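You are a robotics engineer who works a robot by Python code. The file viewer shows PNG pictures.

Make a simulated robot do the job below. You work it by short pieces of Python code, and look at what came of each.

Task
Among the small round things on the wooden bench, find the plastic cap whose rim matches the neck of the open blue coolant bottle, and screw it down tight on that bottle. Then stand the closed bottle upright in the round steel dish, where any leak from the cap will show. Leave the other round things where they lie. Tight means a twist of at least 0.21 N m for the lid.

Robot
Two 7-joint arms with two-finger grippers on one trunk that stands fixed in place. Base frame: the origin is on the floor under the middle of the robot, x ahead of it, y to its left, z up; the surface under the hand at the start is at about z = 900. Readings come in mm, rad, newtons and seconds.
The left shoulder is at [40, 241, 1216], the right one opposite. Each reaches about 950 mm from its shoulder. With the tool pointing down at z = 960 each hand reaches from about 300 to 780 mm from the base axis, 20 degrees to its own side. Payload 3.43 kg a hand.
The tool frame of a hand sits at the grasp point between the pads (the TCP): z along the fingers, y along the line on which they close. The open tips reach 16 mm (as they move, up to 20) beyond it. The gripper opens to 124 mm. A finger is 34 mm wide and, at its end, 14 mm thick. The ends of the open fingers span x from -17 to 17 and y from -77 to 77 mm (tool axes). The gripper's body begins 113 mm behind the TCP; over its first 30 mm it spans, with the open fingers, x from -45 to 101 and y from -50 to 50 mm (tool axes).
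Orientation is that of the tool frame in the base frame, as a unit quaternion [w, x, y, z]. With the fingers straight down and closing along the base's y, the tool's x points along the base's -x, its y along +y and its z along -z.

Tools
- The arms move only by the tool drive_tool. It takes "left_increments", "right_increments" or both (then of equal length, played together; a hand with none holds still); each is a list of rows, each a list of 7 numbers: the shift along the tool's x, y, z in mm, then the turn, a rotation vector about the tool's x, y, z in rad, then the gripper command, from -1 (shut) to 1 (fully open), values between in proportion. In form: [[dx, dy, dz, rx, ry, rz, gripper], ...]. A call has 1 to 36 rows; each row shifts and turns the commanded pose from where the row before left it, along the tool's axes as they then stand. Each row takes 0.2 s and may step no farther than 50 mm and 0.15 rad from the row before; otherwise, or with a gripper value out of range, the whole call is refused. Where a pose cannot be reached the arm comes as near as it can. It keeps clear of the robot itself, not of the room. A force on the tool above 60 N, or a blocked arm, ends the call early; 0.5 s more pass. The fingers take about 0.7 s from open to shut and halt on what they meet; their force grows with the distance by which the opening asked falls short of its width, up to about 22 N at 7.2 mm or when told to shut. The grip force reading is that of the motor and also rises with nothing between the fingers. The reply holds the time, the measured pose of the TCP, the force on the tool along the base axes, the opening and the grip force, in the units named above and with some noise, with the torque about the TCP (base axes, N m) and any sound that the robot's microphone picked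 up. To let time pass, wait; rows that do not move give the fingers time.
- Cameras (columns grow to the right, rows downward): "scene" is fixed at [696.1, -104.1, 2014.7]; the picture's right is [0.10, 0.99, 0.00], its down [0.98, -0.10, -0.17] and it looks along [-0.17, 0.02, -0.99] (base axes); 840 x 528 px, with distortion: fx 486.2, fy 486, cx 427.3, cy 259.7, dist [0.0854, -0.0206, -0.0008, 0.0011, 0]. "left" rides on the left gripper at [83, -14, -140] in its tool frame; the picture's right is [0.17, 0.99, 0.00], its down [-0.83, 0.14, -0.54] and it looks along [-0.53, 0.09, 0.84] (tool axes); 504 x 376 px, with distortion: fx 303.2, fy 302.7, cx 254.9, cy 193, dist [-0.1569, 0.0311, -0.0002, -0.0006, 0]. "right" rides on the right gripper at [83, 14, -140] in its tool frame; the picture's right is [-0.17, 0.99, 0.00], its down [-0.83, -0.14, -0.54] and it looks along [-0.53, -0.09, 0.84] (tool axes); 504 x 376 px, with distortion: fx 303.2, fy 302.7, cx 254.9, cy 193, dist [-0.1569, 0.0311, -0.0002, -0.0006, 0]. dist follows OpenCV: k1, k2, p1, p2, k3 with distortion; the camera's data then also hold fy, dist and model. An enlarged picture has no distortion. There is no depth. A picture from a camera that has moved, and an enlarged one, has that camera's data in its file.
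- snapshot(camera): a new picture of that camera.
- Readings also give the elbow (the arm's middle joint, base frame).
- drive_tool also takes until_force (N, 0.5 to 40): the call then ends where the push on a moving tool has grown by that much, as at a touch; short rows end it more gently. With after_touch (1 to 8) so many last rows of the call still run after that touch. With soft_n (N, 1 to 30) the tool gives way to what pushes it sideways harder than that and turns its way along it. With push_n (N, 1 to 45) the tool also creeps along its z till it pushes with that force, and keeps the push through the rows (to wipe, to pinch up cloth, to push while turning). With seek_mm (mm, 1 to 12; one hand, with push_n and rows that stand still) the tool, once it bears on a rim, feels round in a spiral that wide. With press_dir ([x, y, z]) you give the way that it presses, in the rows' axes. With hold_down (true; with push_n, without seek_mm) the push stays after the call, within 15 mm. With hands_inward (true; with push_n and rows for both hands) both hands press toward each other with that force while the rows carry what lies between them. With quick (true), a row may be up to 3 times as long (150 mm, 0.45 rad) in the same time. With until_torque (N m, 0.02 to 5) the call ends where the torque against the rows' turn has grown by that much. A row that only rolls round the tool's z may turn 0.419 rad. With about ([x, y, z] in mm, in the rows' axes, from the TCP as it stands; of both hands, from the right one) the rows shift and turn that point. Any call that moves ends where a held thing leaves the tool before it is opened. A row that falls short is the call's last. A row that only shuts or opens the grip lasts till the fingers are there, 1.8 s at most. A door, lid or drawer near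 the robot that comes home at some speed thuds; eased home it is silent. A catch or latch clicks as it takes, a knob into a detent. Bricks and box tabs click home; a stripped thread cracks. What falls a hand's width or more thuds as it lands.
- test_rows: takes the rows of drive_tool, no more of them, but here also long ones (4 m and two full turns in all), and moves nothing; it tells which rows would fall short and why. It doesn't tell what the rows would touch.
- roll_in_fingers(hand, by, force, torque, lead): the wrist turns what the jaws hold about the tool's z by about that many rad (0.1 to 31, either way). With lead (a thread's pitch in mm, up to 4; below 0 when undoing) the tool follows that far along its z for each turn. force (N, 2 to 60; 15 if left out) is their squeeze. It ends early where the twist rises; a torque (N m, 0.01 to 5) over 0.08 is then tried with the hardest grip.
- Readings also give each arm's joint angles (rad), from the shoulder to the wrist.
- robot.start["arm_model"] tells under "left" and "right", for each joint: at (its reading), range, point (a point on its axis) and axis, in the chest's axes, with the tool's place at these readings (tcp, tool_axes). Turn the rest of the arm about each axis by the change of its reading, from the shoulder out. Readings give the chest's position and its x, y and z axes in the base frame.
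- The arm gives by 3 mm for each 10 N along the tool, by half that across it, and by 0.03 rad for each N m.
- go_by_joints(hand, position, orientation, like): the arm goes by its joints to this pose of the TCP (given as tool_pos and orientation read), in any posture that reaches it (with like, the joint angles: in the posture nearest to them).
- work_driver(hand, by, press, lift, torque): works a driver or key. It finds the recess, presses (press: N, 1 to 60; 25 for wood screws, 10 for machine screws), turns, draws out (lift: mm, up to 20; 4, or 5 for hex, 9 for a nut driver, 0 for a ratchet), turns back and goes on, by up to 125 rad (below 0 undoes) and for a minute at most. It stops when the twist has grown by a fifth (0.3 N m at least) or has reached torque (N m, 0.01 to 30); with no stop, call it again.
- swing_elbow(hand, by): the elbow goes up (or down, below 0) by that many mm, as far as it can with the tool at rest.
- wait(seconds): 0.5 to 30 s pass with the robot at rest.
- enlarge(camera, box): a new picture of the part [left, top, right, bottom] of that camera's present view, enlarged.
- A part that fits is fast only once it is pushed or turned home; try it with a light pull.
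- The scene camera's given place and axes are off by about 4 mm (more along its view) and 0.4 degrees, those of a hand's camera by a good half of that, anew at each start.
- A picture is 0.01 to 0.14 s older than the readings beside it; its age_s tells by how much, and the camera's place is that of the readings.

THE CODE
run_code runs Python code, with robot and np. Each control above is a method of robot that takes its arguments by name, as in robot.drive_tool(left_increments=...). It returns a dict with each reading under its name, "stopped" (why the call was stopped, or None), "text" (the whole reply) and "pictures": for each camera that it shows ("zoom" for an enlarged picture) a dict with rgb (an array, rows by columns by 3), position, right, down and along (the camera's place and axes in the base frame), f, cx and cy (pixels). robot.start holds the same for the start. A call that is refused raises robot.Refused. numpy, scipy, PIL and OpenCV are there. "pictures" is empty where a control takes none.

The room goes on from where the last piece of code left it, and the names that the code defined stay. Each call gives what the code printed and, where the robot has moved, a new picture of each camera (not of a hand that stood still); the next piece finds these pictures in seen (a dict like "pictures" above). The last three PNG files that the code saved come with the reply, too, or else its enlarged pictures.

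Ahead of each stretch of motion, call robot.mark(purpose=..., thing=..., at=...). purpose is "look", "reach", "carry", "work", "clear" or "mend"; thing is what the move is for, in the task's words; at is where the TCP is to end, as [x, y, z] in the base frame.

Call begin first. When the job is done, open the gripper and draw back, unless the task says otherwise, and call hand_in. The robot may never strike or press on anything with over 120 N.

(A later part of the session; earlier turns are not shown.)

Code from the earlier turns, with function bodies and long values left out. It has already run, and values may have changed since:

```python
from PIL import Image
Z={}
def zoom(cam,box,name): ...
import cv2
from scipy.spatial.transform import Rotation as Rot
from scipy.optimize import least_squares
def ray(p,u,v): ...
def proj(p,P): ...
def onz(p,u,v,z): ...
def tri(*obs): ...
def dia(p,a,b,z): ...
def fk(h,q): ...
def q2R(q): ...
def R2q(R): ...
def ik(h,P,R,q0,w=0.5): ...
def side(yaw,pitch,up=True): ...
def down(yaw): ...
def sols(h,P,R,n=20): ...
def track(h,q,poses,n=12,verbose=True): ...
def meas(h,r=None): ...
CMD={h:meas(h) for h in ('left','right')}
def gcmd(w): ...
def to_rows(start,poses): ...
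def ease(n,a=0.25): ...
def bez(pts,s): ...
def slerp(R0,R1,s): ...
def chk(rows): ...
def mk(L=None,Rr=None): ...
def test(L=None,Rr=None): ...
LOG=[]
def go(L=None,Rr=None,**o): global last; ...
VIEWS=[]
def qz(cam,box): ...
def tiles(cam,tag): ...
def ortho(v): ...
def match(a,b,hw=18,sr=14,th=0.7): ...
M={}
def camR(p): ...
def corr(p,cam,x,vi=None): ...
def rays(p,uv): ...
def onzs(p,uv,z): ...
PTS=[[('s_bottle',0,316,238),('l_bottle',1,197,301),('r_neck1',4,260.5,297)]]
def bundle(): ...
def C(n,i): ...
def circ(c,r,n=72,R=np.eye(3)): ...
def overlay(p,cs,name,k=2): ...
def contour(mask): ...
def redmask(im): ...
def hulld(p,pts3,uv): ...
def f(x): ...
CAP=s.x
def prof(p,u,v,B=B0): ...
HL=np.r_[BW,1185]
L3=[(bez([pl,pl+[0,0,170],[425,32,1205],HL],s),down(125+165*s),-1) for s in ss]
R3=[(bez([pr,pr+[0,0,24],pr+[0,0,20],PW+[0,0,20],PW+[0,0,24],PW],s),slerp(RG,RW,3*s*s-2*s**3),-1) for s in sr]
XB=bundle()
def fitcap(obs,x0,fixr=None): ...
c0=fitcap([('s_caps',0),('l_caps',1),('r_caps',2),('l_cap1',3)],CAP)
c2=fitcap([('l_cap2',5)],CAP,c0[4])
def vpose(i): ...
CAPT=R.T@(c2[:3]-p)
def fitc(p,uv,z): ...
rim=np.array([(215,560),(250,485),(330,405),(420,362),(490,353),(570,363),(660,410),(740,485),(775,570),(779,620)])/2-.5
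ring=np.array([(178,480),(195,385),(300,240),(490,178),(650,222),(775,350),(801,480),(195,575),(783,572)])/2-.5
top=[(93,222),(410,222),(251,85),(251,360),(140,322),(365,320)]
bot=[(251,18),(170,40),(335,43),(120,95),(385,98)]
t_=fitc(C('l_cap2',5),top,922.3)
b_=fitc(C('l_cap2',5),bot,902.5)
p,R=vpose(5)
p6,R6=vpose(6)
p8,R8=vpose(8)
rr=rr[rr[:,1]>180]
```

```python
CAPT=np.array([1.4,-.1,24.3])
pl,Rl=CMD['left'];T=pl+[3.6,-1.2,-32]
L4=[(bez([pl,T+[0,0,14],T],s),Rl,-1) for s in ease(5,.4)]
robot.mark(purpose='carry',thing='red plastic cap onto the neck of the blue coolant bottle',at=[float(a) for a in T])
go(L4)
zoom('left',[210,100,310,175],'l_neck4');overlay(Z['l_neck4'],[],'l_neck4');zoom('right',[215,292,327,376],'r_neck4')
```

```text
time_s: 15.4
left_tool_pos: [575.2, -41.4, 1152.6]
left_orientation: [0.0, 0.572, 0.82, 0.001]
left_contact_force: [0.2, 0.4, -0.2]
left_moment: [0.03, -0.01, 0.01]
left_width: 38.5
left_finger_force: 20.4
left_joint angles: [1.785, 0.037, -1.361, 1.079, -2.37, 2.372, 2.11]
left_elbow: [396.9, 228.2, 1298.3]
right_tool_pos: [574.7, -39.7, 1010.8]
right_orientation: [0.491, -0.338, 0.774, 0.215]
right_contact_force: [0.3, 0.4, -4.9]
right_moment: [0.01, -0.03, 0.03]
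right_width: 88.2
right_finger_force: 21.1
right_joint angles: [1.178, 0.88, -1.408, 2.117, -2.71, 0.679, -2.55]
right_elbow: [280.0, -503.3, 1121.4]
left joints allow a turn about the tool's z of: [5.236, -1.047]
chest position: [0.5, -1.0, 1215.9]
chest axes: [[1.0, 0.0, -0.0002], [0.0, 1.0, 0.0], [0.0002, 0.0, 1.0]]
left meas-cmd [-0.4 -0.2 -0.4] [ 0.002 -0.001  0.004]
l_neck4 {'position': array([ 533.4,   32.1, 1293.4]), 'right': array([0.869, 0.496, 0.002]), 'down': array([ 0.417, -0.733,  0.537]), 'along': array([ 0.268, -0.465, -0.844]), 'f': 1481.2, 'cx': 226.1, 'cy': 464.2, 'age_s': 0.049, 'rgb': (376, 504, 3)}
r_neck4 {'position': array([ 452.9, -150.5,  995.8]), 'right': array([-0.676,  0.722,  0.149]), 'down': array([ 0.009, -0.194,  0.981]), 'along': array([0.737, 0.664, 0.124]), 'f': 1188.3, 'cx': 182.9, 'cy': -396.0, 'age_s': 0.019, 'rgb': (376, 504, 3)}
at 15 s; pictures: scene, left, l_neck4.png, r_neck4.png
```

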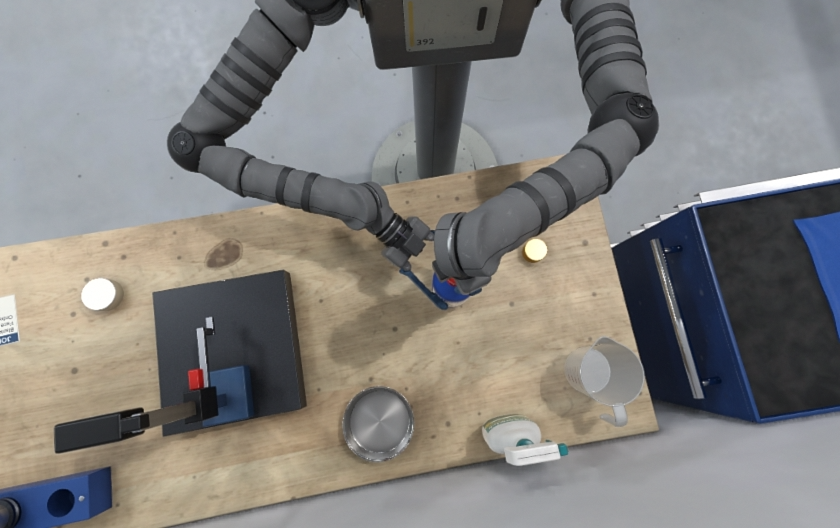

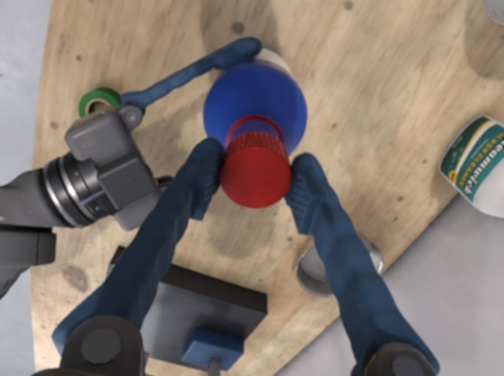

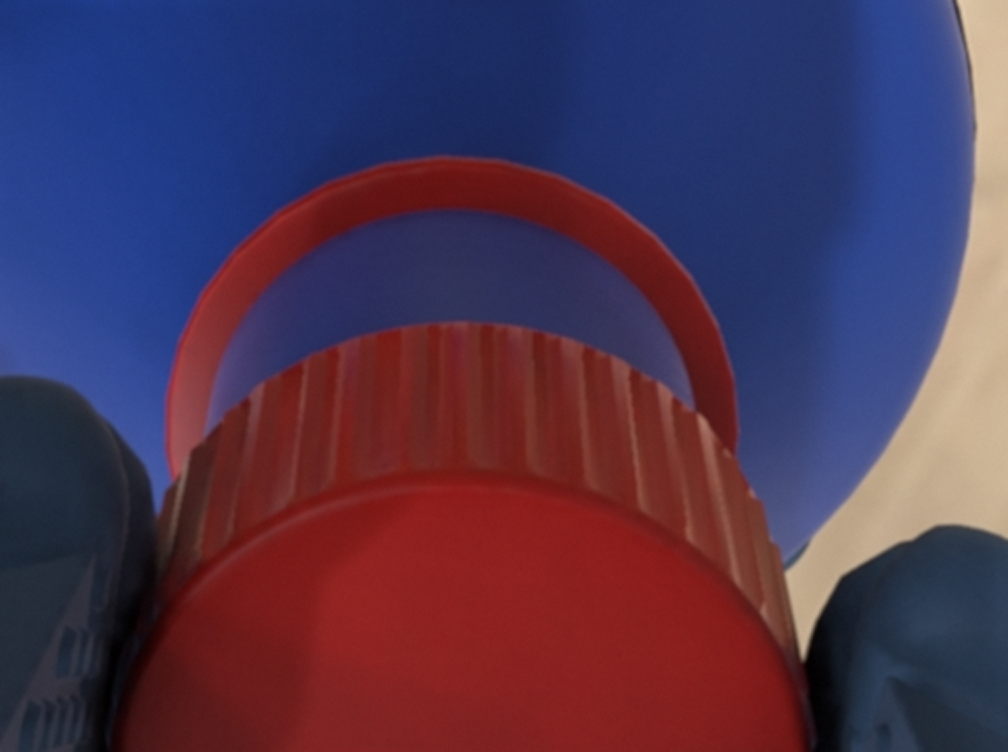

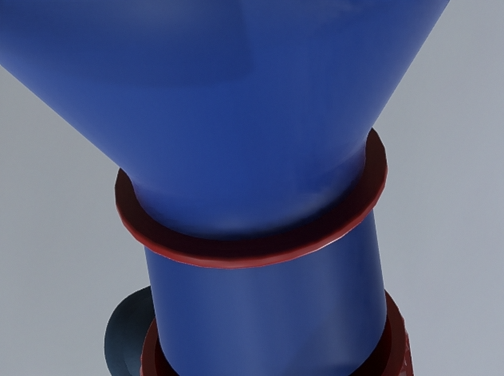

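```python
p4=corr(Z['l_neck4'],'left',XB)
ring=np.array([(166,430),(178,350),(235,252),(330,182),(450,156),(560,177),(660,245),(718,325),(738,430)])/2-.5
cb=np.array([(200,445),(260,385),(350,340),(470,321),(590,345),(690,408),(750,485)])/2-.5
print(fitc(p4,ring,1101.3),fitc(p4,cb,meas('left')[0][2]-24.3+.4))
```

```text
(array([573.288, -38.761,  19.794]), 0.08) (array([574.147, -38.986,  19.633]), 0.03)
at 15 s; pictures: none, as the robot has not moved
```

```python
pl,Rl=CMD['left']
L5=[(pl+[-.7,.2,-d],Rl,-1) for d in np.arange(2.5,25.1,2.5)]
robot.mark(purpose='carry',thing='red plastic cap onto the neck of the blue coolant bottle',at=[574.9,-41,1136])
go(L5,until_force=5)
zoom('right',[215,292,327,376],'r_neck5');zoom('left',[195,115,320,212],'l_neck5')
```

```text
time_s: 16.9
left_tool_pos: [573.2, -39.3, 1147.2]
left_orientation: [0.0, 0.572, 0.82, 0.001]
left_contact_force: [0.4, -0.1, -0.5]
left_moment: [0.01, -0.01, 0.0]
left_width: 38.5
left_finger_force: 20.8
left_joint angles: [1.775, 0.045, -1.36, 1.1, -2.372, 2.363, 2.126]
left_elbow: [398.2, 228.0, 1295.6]
right_tool_pos: [574.6, -39.7, 1010.8]
right_orientation: [0.491, -0.338, 0.774, 0.214]
right_contact_force: [-0.5, 0.5, -5.6]
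right_moment: [0.0, -0.04, -0.03]
right_width: 88.2
right_finger_force: 20.8
right_joint angles: [1.18, 0.88, -1.408, 2.117, -2.712, 0.681, -2.55]
right_elbow: [280.0, -503.3, 1121.4]
left joints allow a turn about the tool's z of: [5.236, -1.047]
chest position: [0.5, -0.9, 1215.9]
chest axes: [[1.0, 0.0, -0.0002], [0.0, 1.0, -0.0001], [0.0002, 0.0001, 1.0]]
stopped in row 5 (left hand): the force on the tool changed by as much as was asked; the commanded pose now lies on the row's line, as far along as the tool got
left meas-cmd [-1.7  1.7 19.2] [ 0.002 -0.001  0.004]
r_neck5 {'position': array([ 452.8, -150.4,  995.8]), 'right': array([-0.676,  0.722,  0.149]), 'down': array([ 0.009, -0.193,  0.981]), 'along': array([0.737, 0.664, 0.124]), 'f': 1188.3, 'cx': 182.9, 'cy': -396.0, 'age_s': 0.02, 'rgb': (376, 504, 3)}
l_neck5 {'position': array([ 532.2,   33.8, 1287.9]), 'right': array([0.869, 0.495, 0.003]), 'down': array([ 0.416, -0.734,  0.537]), 'along': array([ 0.268, -0.466, -0.843]), 'f': 1156.0, 'cx': 241.5, 'cy': 303.2, 'age_s': 0.049, 'rgb': (376, 504, 3)}
at 17 s; pictures: scene, left, r_neck5.png, l_neck5.png
```

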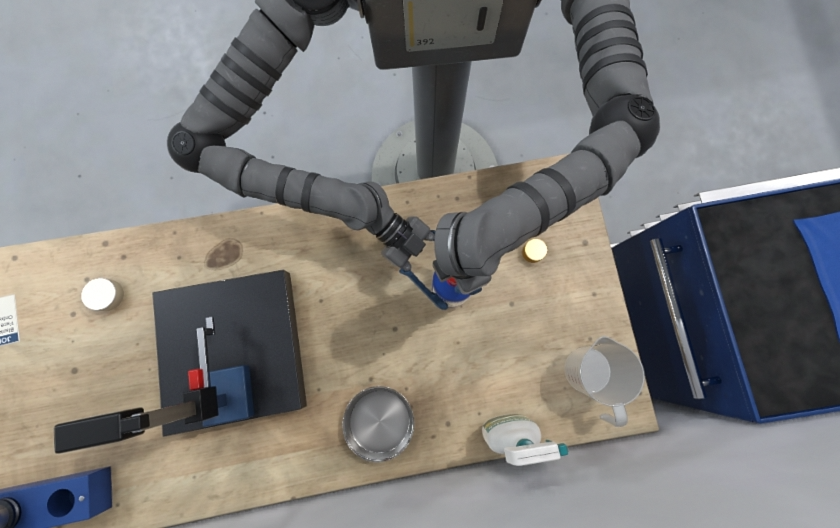

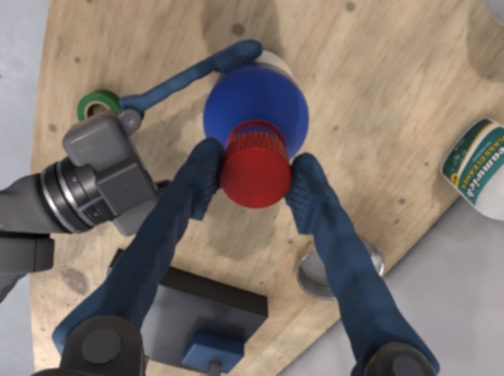

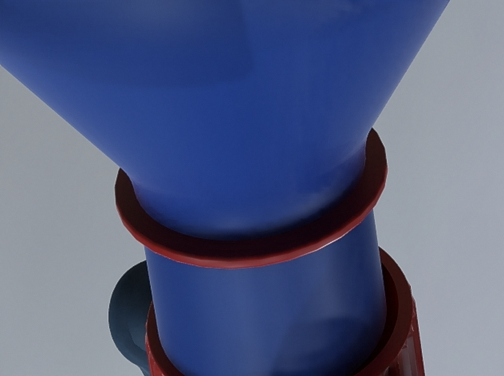

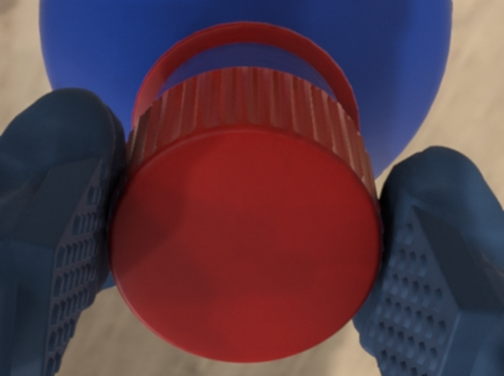

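```python
zoom('left',[210,100,310,175],'l_neck5');overlay(Z['l_neck5'],[],'l_neck5')
zoom('right',[238,320,318,376],'r_neck5b');overlay(Z['r_neck5b'],[],'r_neck5b')
for r in LOG[-3:]: print(r['left_tool_pos'],fk('left',r['left_joint angles'])[0])
```

```text
l_neck5 {'position': array([ 532.2,   33.8, 1287.9]), 'right': array([0.869, 0.495, 0.003]), 'down': array([ 0.416, -0.734,  0.537]), 'along': array([ 0.268, -0.466, -0.843]), 'f': 1481.2, 'cx': 226.1, 'cy': 464.2, 'age_s': 0.049, 'rgb': (376, 504, 3)}
r_neck5b {'position': array([ 452.8, -150.4,  995.8]), 'right': array([-0.676,  0.722,  0.149]), 'down': array([ 0.009, -0.193,  0.981]), 'along': array([0.737, 0.664, 0.124]), 'f': 1739.3, 'cx': 108.8, 'cy': -751.8, 'age_s': 0.02, 'rgb': (376, 504, 3)}
[571.6, -39.0, 1186.0] [ 570.842  -39.53  1185.885]
[575.2, -41.4, 1152.6] [ 575.199  -40.69  1153.504]
[573.2, -39.3, 1147.2] [ 574.296  -39.829 1148.517]
at 17 s; pictures: l_neck5.png, r_neck5b.png
```

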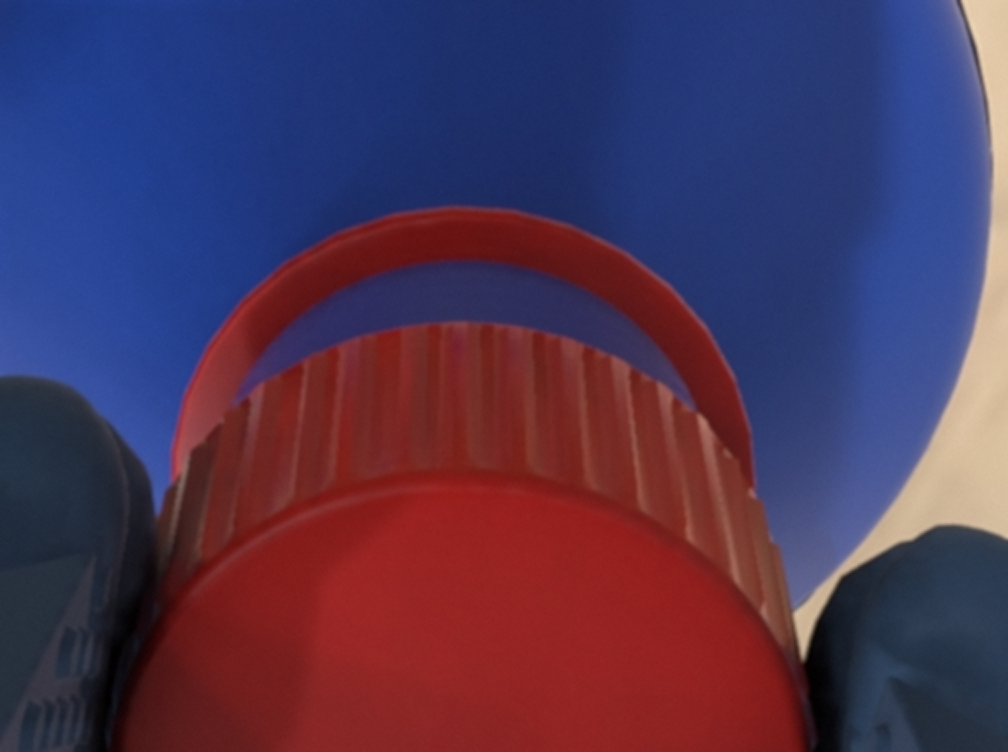

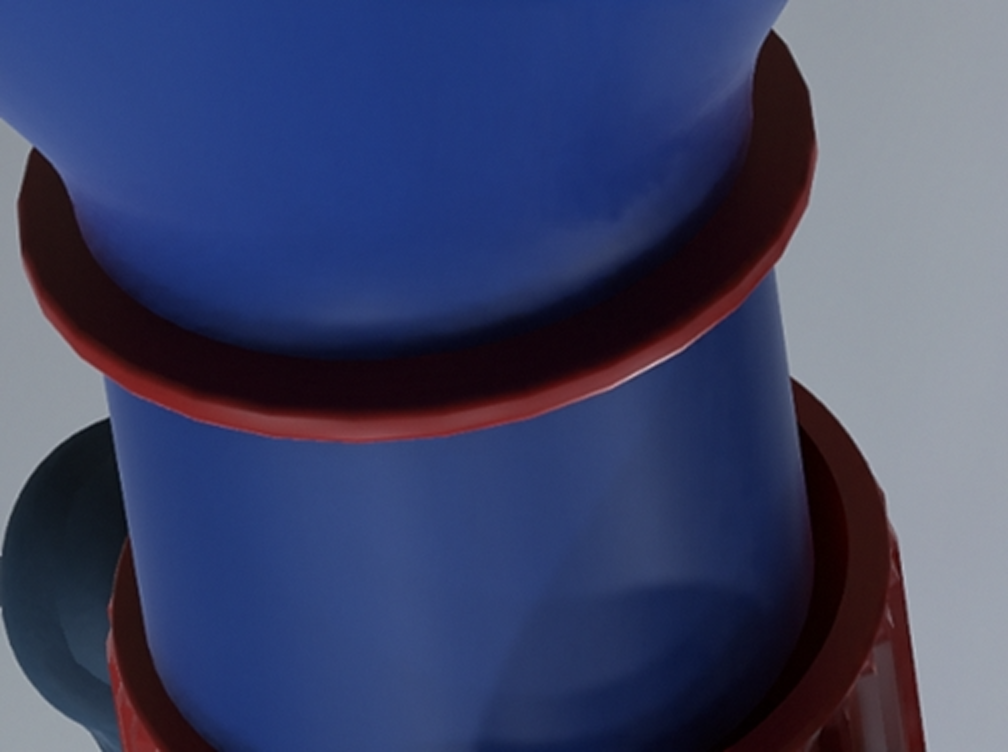

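```python
p5=corr(Z['l_neck5'],'left',XB)
ring=np.array([(173,460),(185,400),(240,305),(335,235),(460,206),(575,228),(675,295),(735,378),(753,470)])/2-.5
print(fitc(p5,ring,1101.3),fitc(p5,cb,meas('left')[0][2]-24.3+.3))
pr5=C('r_neck5b',8)
rg_=np.array([(20,205),(33,275),(80,335),(150,378),(240,405),(340,413),(440,405),(540,381),(690,315),(770,245),(810,175),(816,140),(805,80)])/2-.5
cp_=np.array([(125,550),(112,610),(122,680),(160,745),(780,745),(850,665),(885,590),(888,530),(860,450),(800,385)])/2-.5
print(fitc(pr5,rg_,1101.3))
for z in (1122,1123,1124,1125):print(z,fitc(pr5,cp_,z))
```

```text
(array([573.492, -38.019,  19.733]), 0.06) (array([572.972, -37.377,  19.636]), 0.03)
(array([574.609, -38.479,  20.027]), 0.11)
1122 (array([571.977, -39.584,  19.346]), 0.15)
1123 (array([572.94 , -38.724,  19.502]), 0.15)
1124 (array([573.902, -37.865,  19.657]), 0.15)
1125 (array([574.865, -37.005,  19.813]), 0.15)
at 17 s; pictures: none, as the robot has not moved
```

```python
Rl=down(290);pl=np.array([574.9,-41.0,1147.5]);CMD['left']=(pl,Rl)
L6=[(pl+[.65,-.75,-d],Rl,-1) for d in np.r_[0,.7,np.arange(2,20.1,2)]]
robot.mark(purpose='carry',thing='red plastic cap onto the neck of the blue coolant bottle',at=[574.5,-40.5,1136])
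go(L6,until_force=5)
zoom('right',[238,320,318,376],'r_neck6');zoom('left',[210,100,310,175],'l_neck6')
```

```text
time_s: 20.1
left_tool_pos: [574.3, -42.3, 1133.1]
left_orientation: [0.0, 0.572, 0.82, 0.001]
left_contact_force: [-1.0, 0.9, 1.4]
left_moment: [-0.07, -0.04, 0.01]
left_width: 38.5
left_finger_force: 20.6
left_joint angles: [1.745, 0.049, -1.358, 1.117, -2.377, 2.34, 2.15]
left_elbow: [401.2, 226.6, 1284.8]
right_tool_pos: [574.7, -40.0, 1010.9]
right_orientation: [0.491, -0.337, 0.774, 0.215]
right_contact_force: [0.2, -1.4, -4.9]
right_moment: [-0.02, 0.01, 0.01]
right_width: 88.2
right_finger_force: 21.2
right_joint angles: [1.18, 0.88, -1.408, 2.117, -2.709, 0.679, -2.55]
right_elbow: [280.0, -503.3, 1121.4]
left joints allow a turn about the tool's z of: [5.236, -1.047]
chest position: [0.4, -1.0, 1215.9]
chest axes: [[1.0, 0.0, -0.0001], [0.0, 1.0, 0.0], [0.0001, 0.0, 1.0]]
stopped in row 12 (left hand): the force on the tool changed by as much as was asked; the commanded pose now lies on the row's line, as far along as the tool got
left meas-cmd [-1.25 -0.55  5.6 ] [ 0.002 -0.001  0.004]
r_neck6 {'position': array([ 452.8, -150.7,  996. ]), 'right': array([-0.676,  0.722,  0.15 ]), 'down': array([ 0.01 , -0.194,  0.981]), 'along': array([0.737, 0.664, 0.124]), 'f': 1739.3, 'cx': 108.8, 'cy': -751.8, 'age_s': 0.03, 'rgb': (376, 504, 3)}
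l_neck6 {'position': array([ 532.7,   31.8, 1273.3]), 'right': array([0.869, 0.495, 0.003]), 'down': array([ 0.416, -0.733,  0.538]), 'along': array([ 0.269, -0.466, -0.843]), 'f': 1481.2, 'cx': 226.1, 'cy': 464.2, 'age_s': 0.027, 'rgb': (376, 504, 3)}
at 20 s; pictures: scene, left, r_neck6.png, l_neck6.png
```

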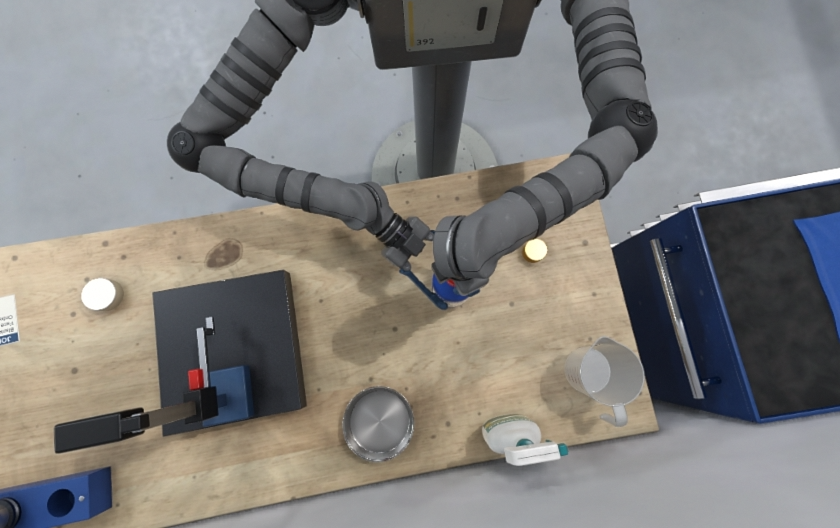

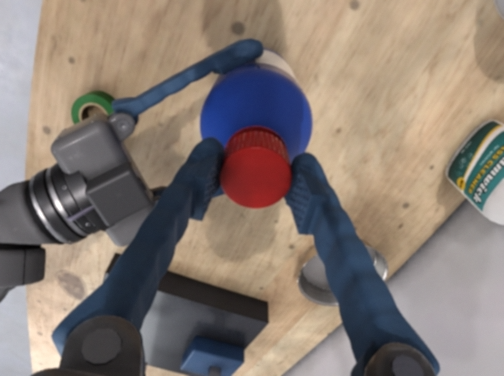

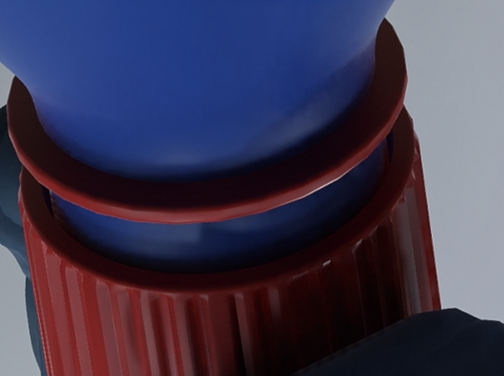

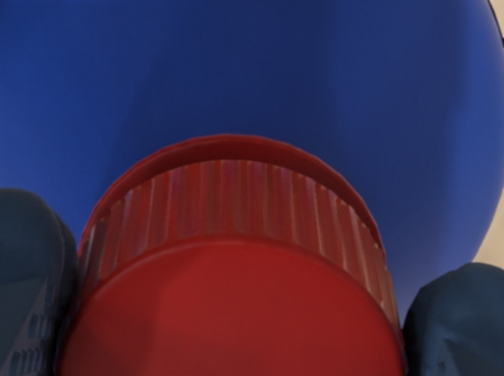

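```python
steps=[.07]+[.148]*28+[.1]*7
off=np.array([1.3,0,0]);rows=[]
for a in steps:
    d=off-Rot.from_rotvec([0,0,a]).apply(off);rows.append([float(d[0]),float(d[1]),0,0,0,a,-1])
print(sum(steps),robot.test_rows(left_increments=rows)['text'])
Z['r_full6']=robot.snapshot(camera='right')['pictures']['right']
robot.mark(purpose='work',thing='screw the red plastic cap down on the blue coolant bottle',at=[574,-41,1130])
last=robot.drive_tool(left_increments=rows,push_n=5,until_torque=0.12);LOG.append(last);print(last['text'])
def yawof(R): return np.degrees(np.arctan2(-R[1,0],-R[0,0]))
print('yaw',yawof(meas('left')[1]))
zoom('right',[238,320,318,376],'r_neck7');zoom('left',[195,115,320,212],'l_neck7')
```

```text
4.914 every row is in reach
time_s: 27.1
left_tool_pos: [576.5, -39.9, 1130.6]
left_orientation: [0.0, -0.334, 0.942, 0.001]
left_contact_force: [0.8, 0.4, 0.2]
left_moment: [0.03, 0.06, -0.15]
left_width: 38.5
left_finger_force: 21.1
left_joint angles: [1.976, 0.056, -1.775, 1.122, -1.763, 1.944, -2.063]
left_elbow: [379.1, 233.0, 1356.6]
right_tool_pos: [574.7, -39.7, 1010.8]
right_orientation: [0.491, -0.338, 0.774, 0.214]
right_contact_force: [-1.6, -0.6, -4.7]
right_moment: [-0.05, 0.05, 0.17]
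right_width: 88.2
right_finger_force: 21.4
right_joint angles: [1.183, 0.88, -1.412, 2.115, -2.704, 0.679, -2.553]
right_elbow: [280.2, -505.9, 1124.0]
left joints allow a turn about the tool's z of: [0.873, -5.411]
chest position: [0.4, -0.9, 1215.9]
chest axes: [[1.0, -0.0001, -0.0001], [0.0001, 1.0, -0.0001], [0.0001, 0.0001, 1.0]]
stopped in row 33 (left hand): the torque grew by the amount asked; the commanded pose is now the measured one
yaw 39.0453891949249
r_neck7 {'position': array([ 452.6, -148.4,  994.9]), 'right': array([-0.676,  0.721,  0.15 ]), 'down': array([ 0.011, -0.193,  0.981]), 'along': array([0.737, 0.665, 0.122]), 'f': 1739.3, 'cx': 108.8, 'cy': -751.8, 'age_s': 0.026, 'rgb': (376, 504, 3)}
l_neck7 {'position': array([ 520.3, -101.1, 1270.5]), 'right': array([-0.751,  0.66 ,  0.002]), 'down': array([0.556, 0.631, 0.541]), 'along': array([ 0.356,  0.407, -0.841]), 'f': 1156.0, 'cx': 241.5, 'cy': 303.2, 'age_s': 0.022, 'rgb': (376, 504, 3)}
at 27 s; pictures: scene, left, r_neck7.png, l_neck7.png
```

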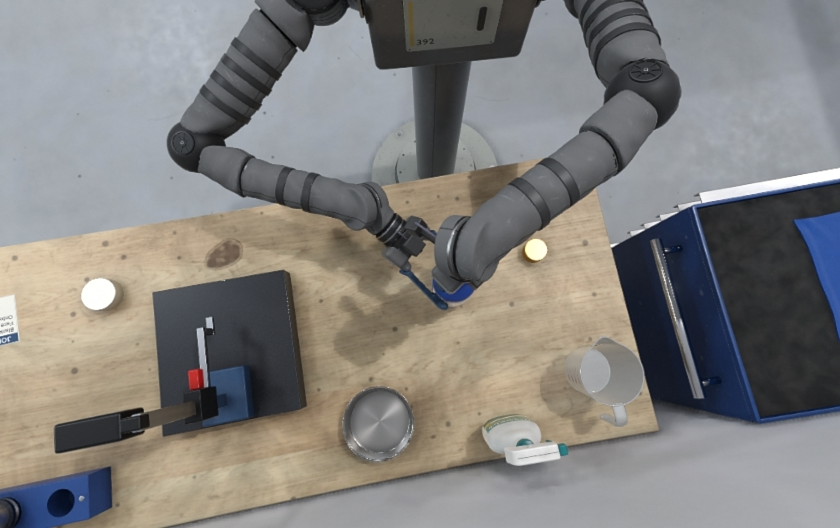

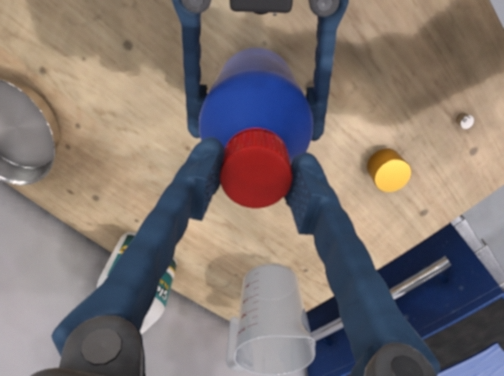

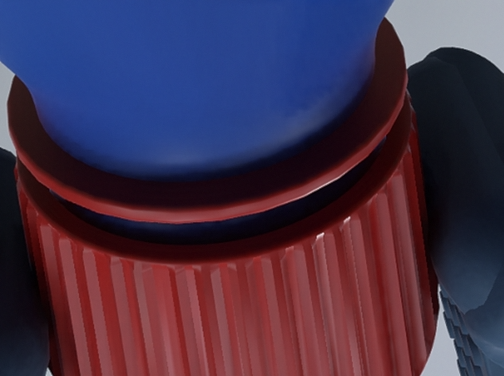

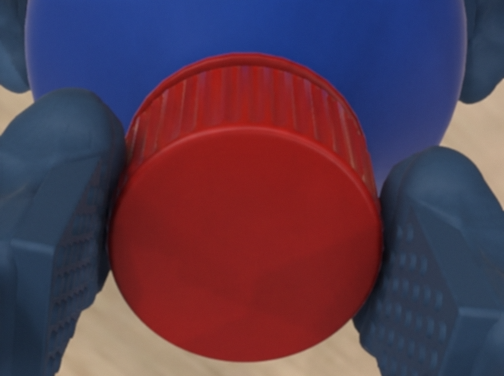

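```python
rows=[]
for a in [.03]*20:
    d=off-Rot.from_rotvec([0,0,a]).apply(off);rows.append([float(d[0]),float(d[1]),a*3.3/6.283,0,0,a,-1])
robot.mark(purpose='work',thing='tighten the red plastic cap on the blue coolant bottle',at=[576,-40,1130])
last=robot.drive_tool(left_increments=rows,until_torque=0.15);LOG.append(last);print(last['text'])
print('yaw',yawof(meas('left')[1]))
zoom('right',[238,320,318,376],'r_neck8');zoom('left',[195,115,320,212],'l_neck8')
Z['r_full8']=robot.snapshot(camera='right')['pictures']['right']
Image.fromarray(np.hstack([Z['r_full6']['rgb'],Z['r_full8']['rgb']])).save('cmp.png')
```

```text
time_s: 28.2
left_tool_pos: [577.0, -39.7, 1130.5]
left_orientation: [0.0, -0.322, 0.947, 0.001]
left_contact_force: [-0.3, 0.7, 0.2]
left_moment: [0.0, -0.01, -0.2]
left_width: 38.5
left_finger_force: 20.7
left_joint angles: [1.977, 0.056, -1.778, 1.122, -1.759, 1.943, -2.089]
left_elbow: [379.1, 233.0, 1356.6]
right_tool_pos: [575.1, -39.6, 1010.7]
right_orientation: [0.491, -0.336, 0.775, 0.213]
right_contact_force: [-0.6, -1.2, -7.5]
right_moment: [-0.01, 0.0, 0.2]
right_width: 88.2
right_finger_force: 21.0
right_joint angles: [1.18, 0.876, -1.408, 2.119, -2.716, 0.691, -2.548]
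right_elbow: [280.2, -501.4, 1121.8]
left joints allow a turn about the tool's z of: [0.873, -5.236]
chest position: [0.5, -1.0, 1215.9]
chest axes: [[1.0, -0.0001, -0.0002], [0.0001, 1.0, 0.0], [0.0002, 0.0, 1.0]]
stopped in row 4 (left hand): the torque grew by the amount asked; the commanded pose is now the measured one
yaw 37.558200845113376
r_neck8 {'position': array([ 452.9, -148.2,  995. ]), 'right': array([-0.671,  0.727,  0.148]), 'down': array([ 0.01 , -0.19 ,  0.982]), 'along': array([0.742, 0.66 , 0.12 ]), 'f': 1739.3, 'cx': 108.8, 'cy': -751.8, 'age_s': 0.028, 'rgb': (376, 504, 3)}
l_neck8 {'position': array([ 519.1, -100.2, 1269.3]), 'right': array([-0.733,  0.68 ,  0.002]), 'down': array([0.574, 0.617, 0.538]), 'along': array([ 0.365,  0.396, -0.843]), 'f': 1156.0, 'cx': 241.5, 'cy': 303.2, 'age_s': 0.025, 'rgb': (376, 504, 3)}
at 28 s; pictures: scene, r_neck8.png, l_neck8.png, cmp.png
```

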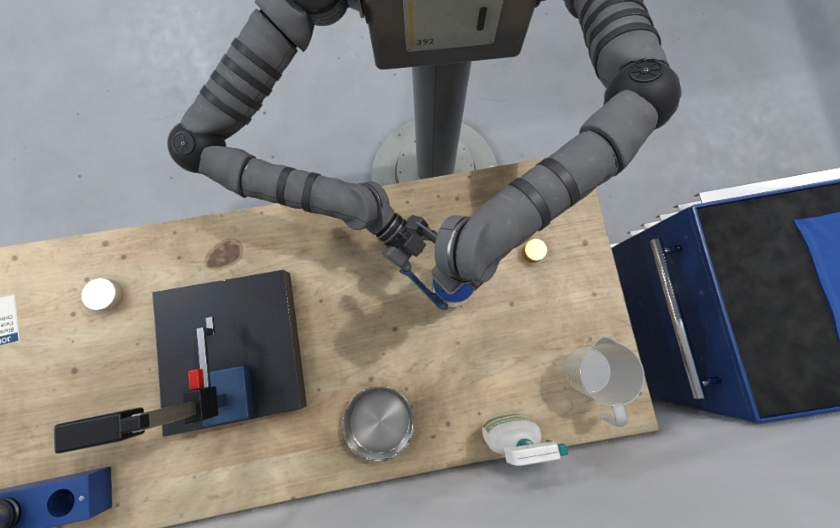

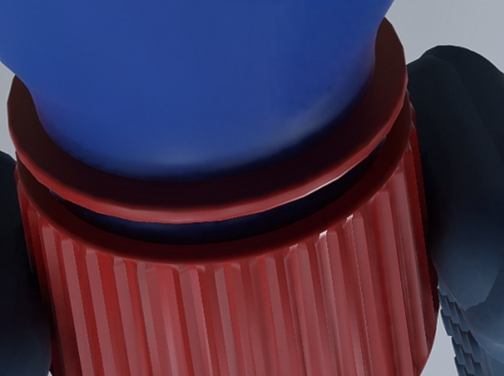

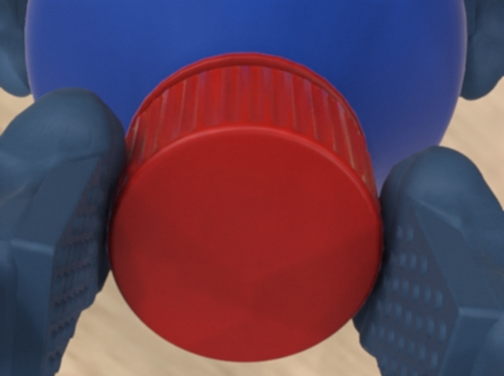

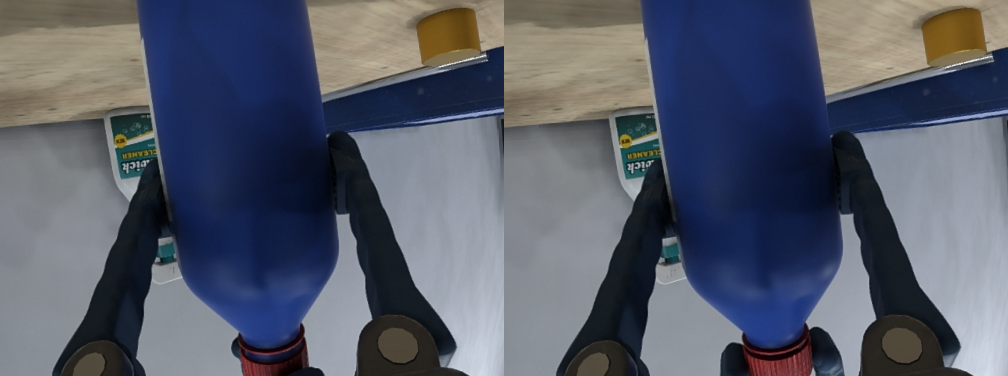

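```python
rows=[[0,0,0,0,0,.0115,-1]]*3
last=robot.drive_tool(left_increments=rows);LOG.append(last);print(last['text'])
print('yaw',yawof(meas('left')[1]))
zoom('right',[238,320,318,376],'r_neck9');zoom('left',[195,115,320,212],'l_neck9')
```

```text
time_s: 29.6
left_tool_pos: [575.9, -39.4, 1130.3]
left_orientation: [0.0, -0.315, 0.949, 0.001]
left_contact_force: [0.1, 0.1, 0.5]
left_moment: [-0.04, 0.01, 0.2]
left_width: 38.5
left_finger_force: 20.7
left_joint angles: [1.977, 0.054, -1.78, 1.119, -1.759, 1.943, -2.107]
left_elbow: [381.8, 231.5, 1355.7]
right_tool_pos: [575.2, -39.9, 1010.8]
right_orientation: [0.492, -0.331, 0.777, 0.209]
right_contact_force: [-0.7, 0.5, -6.8]
right_moment: [0.03, 0.01, -0.2]
right_width: 88.2
right_finger_force: 20.9
right_joint angles: [1.173, 0.874, -1.401, 2.124, -2.738, 0.709, -2.534]
right_elbow: [281.3, -501.6, 1119.8]
left joints allow a turn about the tool's z of: [0.873, -5.411]
chest position: [0.5, -1.0, 1215.9]
chest axes: [[1.0, 0.0, -0.0002], [0.0, 1.0, 0.0], [0.0002, 0.0, 1.0]]
yaw 36.72490259686263
r_neck9 {'position': array([ 451.2, -146.1,  995.6]), 'right': array([-0.662,  0.735,  0.149]), 'down': array([ 0.008, -0.192,  0.981]), 'along': array([0.749, 0.651, 0.121]), 'f': 1739.3, 'cx': 108.8, 'cy': -751.8, 'age_s': 0.046, 'rgb': (376, 504, 3)}
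l_neck9 {'position': array([ 519. ,  -99.6, 1270.2]), 'right': array([-0.724,  0.69 ,  0.002]), 'down': array([0.582, 0.608, 0.54 ]), 'along': array([ 0.372,  0.392, -0.842]), 'f': 1156.0, 'cx': 241.5, 'cy': 303.2, 'age_s': 0.042, 'rgb': (376, 504, 3)}
at 30 s; pictures: scene, r_neck9.png, l_neck9.png
```

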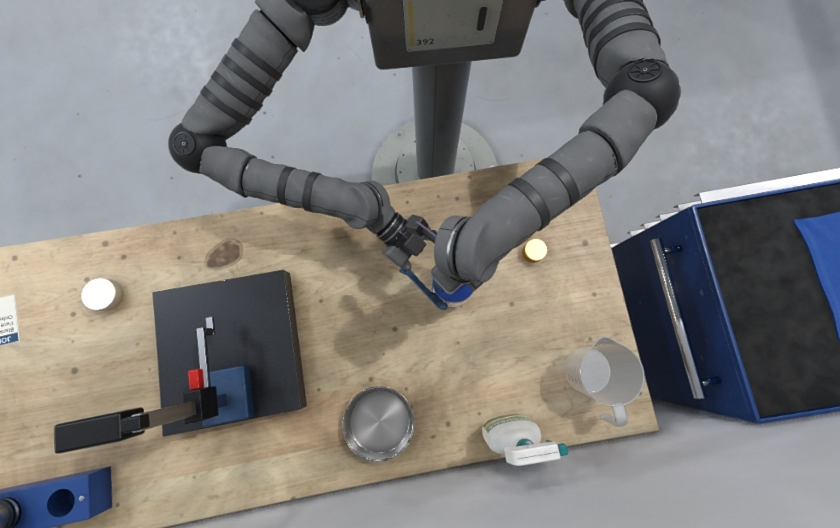

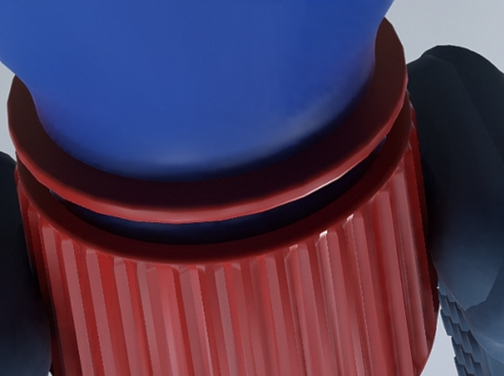

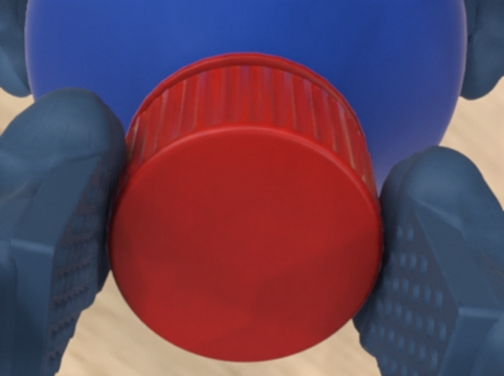

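```python
rows=[[0,0,0,0,0,.012,-1]]*2
last=robot.drive_tool(left_increments=rows);LOG.append(last);print(last['text'])
print('yaw',yawof(meas('left')[1]))
zoom('right',[238,320,318,376],'r_neck10');zoom('left',[195,115,320,212],'l_neck10')
```

```text
time_s: 30.3
left_tool_pos: [576.1, -39.4, 1130.2]
left_orientation: [-0.001, -0.303, 0.953, 0.001]
left_contact_force: [0.0, -0.1, 0.0]
left_moment: [0.01, 0.0, 0.27]
left_width: 38.5
left_finger_force: 20.7
left_joint angles: [1.977, 0.052, -1.78, 1.115, -1.756, 1.943, -2.135]
left_elbow: [381.8, 231.5, 1355.7]
right_tool_pos: [575.3, -38.8, 1010.6]
right_orientation: [0.492, -0.331, 0.778, 0.21]
right_contact_force: [0.4, 0.7, -5.4]
right_moment: [0.01, 0.0, -0.22]
right_width: 88.2
right_finger_force: 21.1
right_joint angles: [1.175, 0.874, -1.401, 2.122, -2.737, 0.709, -2.536]
right_elbow: [280.5, -503.2, 1120.9]
left joints allow a turn about the tool's z of: [0.873, -5.585]
chest position: [0.5, -1.0, 1215.9]
chest axes: [[1.0, 0.0, -0.0002], [0.0, 1.0, 0.0], [0.0002, 0.0, 1.0]]
yaw 35.275524655101464
r_neck10 {'position': array([ 451.3, -146.2,  995.8]), 'right': array([-0.662,  0.735,  0.149]), 'down': array([ 0.009, -0.191,  0.982]), 'along': array([0.749, 0.651, 0.12 ]), 'f': 1739.3, 'cx': 108.8, 'cy': -751.8, 'age_s': 0.043, 'rgb': (376, 504, 3)}
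l_neck10 {'position': array([ 516.5,  -97.6, 1270.6]), 'right': array([-0.704,  0.711,  0.003]), 'down': array([0.6  , 0.592, 0.538]), 'along': array([ 0.381,  0.381, -0.843]), 'f': 1156.0, 'cx': 241.5, 'cy': 303.2, 'age_s': 0.04, 'rgb': (376, 504, 3)}
at 30 s; pictures: scene, r_neck10.png, l_neck10.png
```

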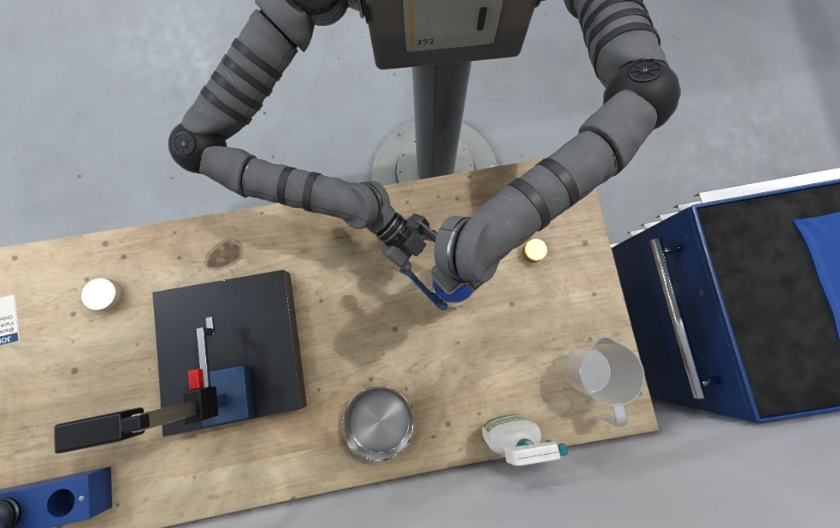

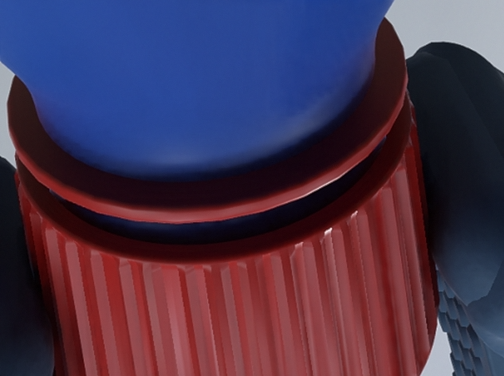

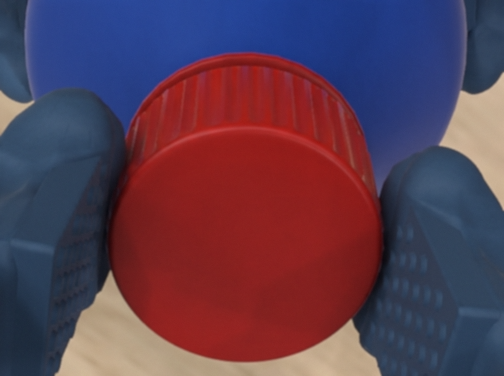

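```python
rows=[[0,0,0,0,0,.02,-1]]*2
last=robot.drive_tool(left_increments=rows);LOG.append(last);print(last['text'])
print('yaw',yawof(meas('left')[1]))
zoom('right',[238,320,318,376],'r_neck11');zoom('left',[195,115,320,212],'l_neck11');zoom('left',[0,70,130,195],'l_dish')
```

```text
time_s: 31.1
left_tool_pos: [575.7, -39.2, 1130.2]
left_orientation: [0.0, -0.282, 0.959, 0.0]
left_contact_force: [1.0, -2.1, -0.5]
left_moment: [-0.07, -0.01, 0.26]
left_width: 38.5
left_finger_force: 21.4
left_joint angles: [1.979, 0.056, -1.782, 1.122, -1.754, 1.937, -2.173]
left_elbow: [380.6, 231.1, 1355.4]
right_tool_pos: [575.1, -38.7, 1010.5]
right_orientation: [0.493, -0.331, 0.777, 0.209]
right_contact_force: [-0.9, 1.4, -6.0]
right_moment: [-0.07, -0.02, -0.31]
right_width: 88.2
right_finger_force: 20.9
right_joint angles: [1.173, 0.873, -1.401, 2.124, -2.742, 0.71, -2.534]
right_elbow: [280.3, -503.0, 1120.0]
left joints allow a turn about the tool's z of: [0.698, -5.585]
chest position: [0.5, -1.0, 1215.9]
chest axes: [[1.0, 0.0, -0.0002], [0.0, 1.0, 0.0], [0.0002, 0.0, 1.0]]
yaw 32.772611320194876
r_neck11 {'position': array([ 451. , -146. ,  995.6]), 'right': array([-0.662,  0.735,  0.147]), 'down': array([ 0.007, -0.19 ,  0.982]), 'along': array([0.75 , 0.651, 0.121]), 'f': 1739.3, 'cx': 108.8, 'cy': -751.8, 'age_s': 0.04, 'rgb': (376, 504, 3)}
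l_neck11 {'position': array([ 513.7,  -94.9, 1270.3]), 'right': array([-0.672,  0.74 ,  0.001]), 'down': array([0.624, 0.565, 0.54 ]), 'along': array([ 0.399,  0.363, -0.842]), 'f': 1156.0, 'cx': 241.5, 'cy': 303.2, 'age_s': 0.036, 'rgb': (376, 504, 3)}
l_dish {'position': array([ 513.7,  -94.9, 1270.3]), 'right': array([-0.672,  0.74 ,  0.001]), 'down': array([0.624, 0.565, 0.54 ]), 'along': array([ 0.399,  0.363, -0.842]), 'f': 784.1, 'cx': 800.8, 'cy': 370.4, 'age_s': 0.036, 'rgb': (376, 504, 3)}
at 31 s; pictures: scene, r_neck11.png, l_neck11.png, l_dish.png
```

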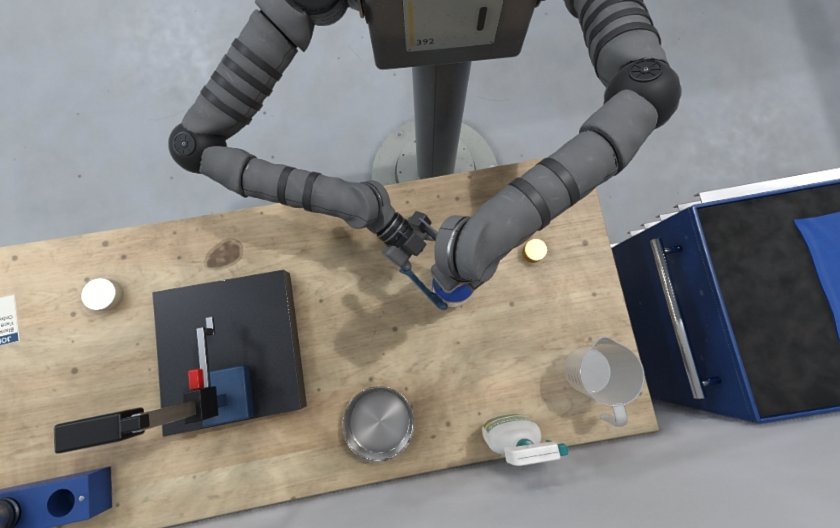

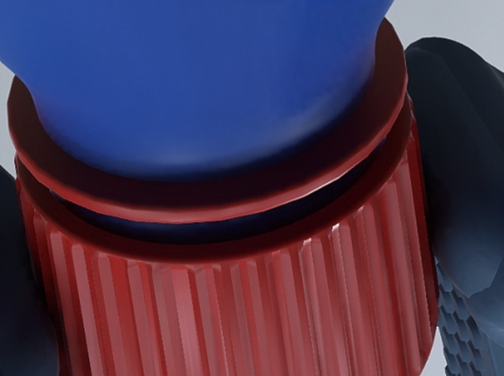

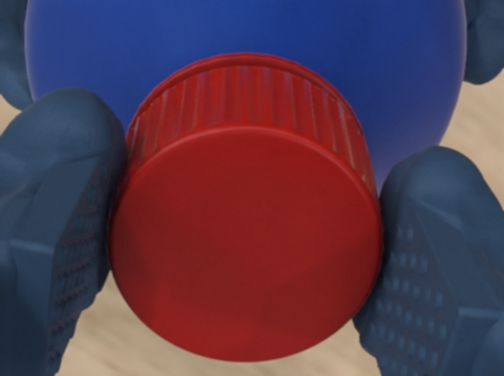

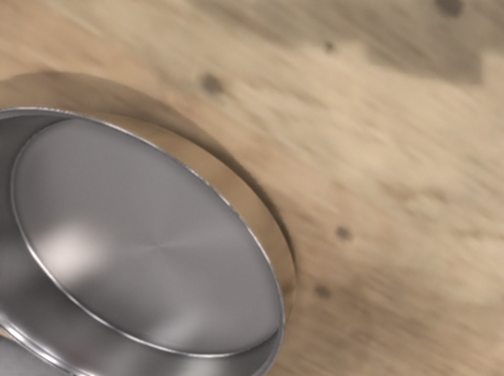

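```python
last=robot.wait(seconds=0.5);print(last['left_moment'],last['right_moment'],last.get('left_mean force'),last.get('right_mean force'))
ld=corr(Z['l_dish'],'left',XB)
print(tri((C('s_dish',0),418,259),(C('r_dish',2),129,218),(ld,157,247)))
fl=[(14,170),(13,205),(35,260),(100,322),(180,353),(235,354),(40,132)]
fs=[(254,260),(583,260),(418,88),(418,432),(300,383),(535,383)]
for z in (905,910,915,920): print(z,fitc(ld,fl,z),fitc(C('s_dish',0),fs,z))
print('rim',tri((C('s_dish',0),411,272),(C('r_dish',2),134,243)))
CMD['left']=meas('left')
pl,Rl=CMD['left'];pr,Rr_=CMD['right']
RD=side(22,25,False);D=np.array([843,-223.3]);PD=np.r_[D+2*RD[:2,2],1011.2+16+14]
HOME=np.array([450,150,1260.])
sl=ease(12,.35);sr=ease(22,.3)
L7=[(pl,Rl,gcmd(80))]+[(bez([pl,pl+[0,0,75],pl+[-15,20,110],HOME],s),Rl,gcmd(80+44*s)) for s in sl]
R7=[(pr,Rr_,-1)]*8+[(bez([pr,pr+[0,0,70],pr+[60,-40,85],PD+[-10,7,70],PD+[0,0,65],PD],s),slerp(Rr_,RD,3*s*s-2*s**3),-1) for s in sr]
L7+=[L7[-1]]*(len(R7)-len(L7))
for a,b in zip(L7,R7): print(np.round(a[0]),np.round(b[0]),'bottom',round(b[0][2]-109.2),'top',round(b[0][2]+116),'d dish',round(np.linalg.norm(b[0][:2]-PD[:2])),'d hands',round(np.linalg.norm((a[0]-b[0])[:2])))
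test(L7,R7)
```

```text
[-0.02, -0.04, 0.28] [-0.09, -0.05, -0.27] [1.56, -0.42, -0.08] [-0.57, 1.21, -5.83]
(array([ 843.25 , -223.586,  915.484]), [0.4, 1.1, 1.1])
905 (array([ 852.812, -227.123,   64.139]), 0.43) (array([ 844.775, -223.968,   63.718]), 0.32)
910 (array([ 848.162, -225.324,   63.26 ]), 0.42) (array([ 844.105, -223.446,   63.429]), 0.32)
915 (array([ 843.513, -223.524,   62.382]), 0.42) (array([ 843.436, -222.925,   63.141]), 0.32)
920 (array([ 838.863, -221.724,   61.503]), 0.41) (array([ 842.766, -222.403,   62.853]), 0.32)
rim (array([ 844.364, -223.102,  940.944]), [0.4, 0.4])
[ 576.  -39. 1130.] [ 573.  -39. 1011.] bottom 902 top 1127 d dish 328 d hands 3
[ 576.  -39. 1134.] [ 573.  -39. 1011.] bottom 902 top 1127 d dish 328 d hands 2
[ 576.  -39. 1143.] [ 573.  -39. 1011.] bottom 902 top 1127 d dish 328 d hands 2
[ 575.  -38. 1159.] [ 573.  -39. 1011.] bottom 902 top 1127 d dish 328 d hands 2
[ 572.  -34. 1178.] [ 573.  -39. 1011.] bottom 902 top 1127 d dish 328 d hands 5
[ 565.  -24. 1199.] [ 573.  -39. 1011.] bottom 902 top 1127 d dish 328 d hands 17
[ 554.   -8. 1216.] [ 573.  -39. 1011.] bottom 902 top 1127 d dish 328 d hands 36
[ 538.   17. 1230.] [ 573.  -39. 1011.] bottom 902 top 1127 d dish 328 d hands 66
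[ 515.   51. 1242.] [ 573.  -39. 1013.] bottom 904 top 1129 d dish 328 d hands 107
[ 490.   88. 1251.] [ 573.  -39. 1018.] bottom 909 top 1134 d dish 328 d hands 152
[ 469.  121. 1256.] [ 574.  -39. 1026.] bottom 916 top 1142 d dish 326 d hands 192
[ 455.  142. 1259.] [ 577.  -41. 1036.] bottom 926 top 1152 d dish 323 d hands 221
[ 450.  150. 1260.] [ 583.  -45. 1047.] bottom 938 top 1163 d dish 316 d hands 237
[ 450.  150. 1260.] [ 595.  -53. 1059.] bottom 949 top 1175 d dish 302 d hands 249
[ 450.  150. 1260.] [ 613.  -66. 1070.] bottom 961 top 1186 d dish 280 d hands 270
[ 450.  150. 1260.] [ 637.  -82. 1079.] bottom 970 top 1195 d dish 251 d hands 298
[ 450.  150. 1260.] [ 664. -100. 1087.] bottom 977 top 1203 d dish 218 d hands 329
[ 450.  150. 1260.] [ 694. -120. 1092.] bottom 983 top 1208 d dish 182 d hands 364
[ 450.  150. 1260.] [ 725. -141. 1096.] bottom 987 top 1212 d dish 145 d hands 400
[ 450.  150. 1260.] [ 754. -161. 1098.] bottom 988 top 1214 d dish 110 d hands 435
[ 450.  150. 1260.] [ 781. -179. 1097.] bottom 988 top 1213 d dish 77 d hands 467
[ 450.  150. 1260.] [ 804. -195. 1095.] bottom 986 top 1211 d dish 50 d hands 494
[ 450.  150. 1260.] [ 821. -207. 1090.] bottom 981 top 1206 d dish 28 d hands 515
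[ 450.  150. 1260.] [ 834. -215. 1082.] bottom 973 top 1198 d dish 13 d hands 530
[ 450.  150. 1260.] [ 840. -220. 1073.] bottom 964 top 1189 d dish 5 d hands 538
[ 450.  150. 1260.] [ 843. -222. 1063.] bottom 954 top 1179 d dish 2 d hands 541
[ 450.  150. 1260.] [ 844. -222. 1054.] bottom 945 top 1170 d dish 0 d hands 542
[ 450.  150. 1260.] [ 845. -223. 1047.] bottom 938 top 1163 d dish 0 d hands 543
[ 450.  150. 1260.] [ 845. -223. 1043.] bottom 934 top 1159 d dish 0 d hands 543
[ 450.  150. 1260.] [ 845. -223. 1041.] bottom 932 top 1157 d dish 0 d hands 543
{'left_increments': (np.float64(45.7), np.float64(0.0), 30), 'right_increments': (np.float64(36.9), np.float64(0.042), 30)}
every row is in reach
at 32 s; pictures: scene
```

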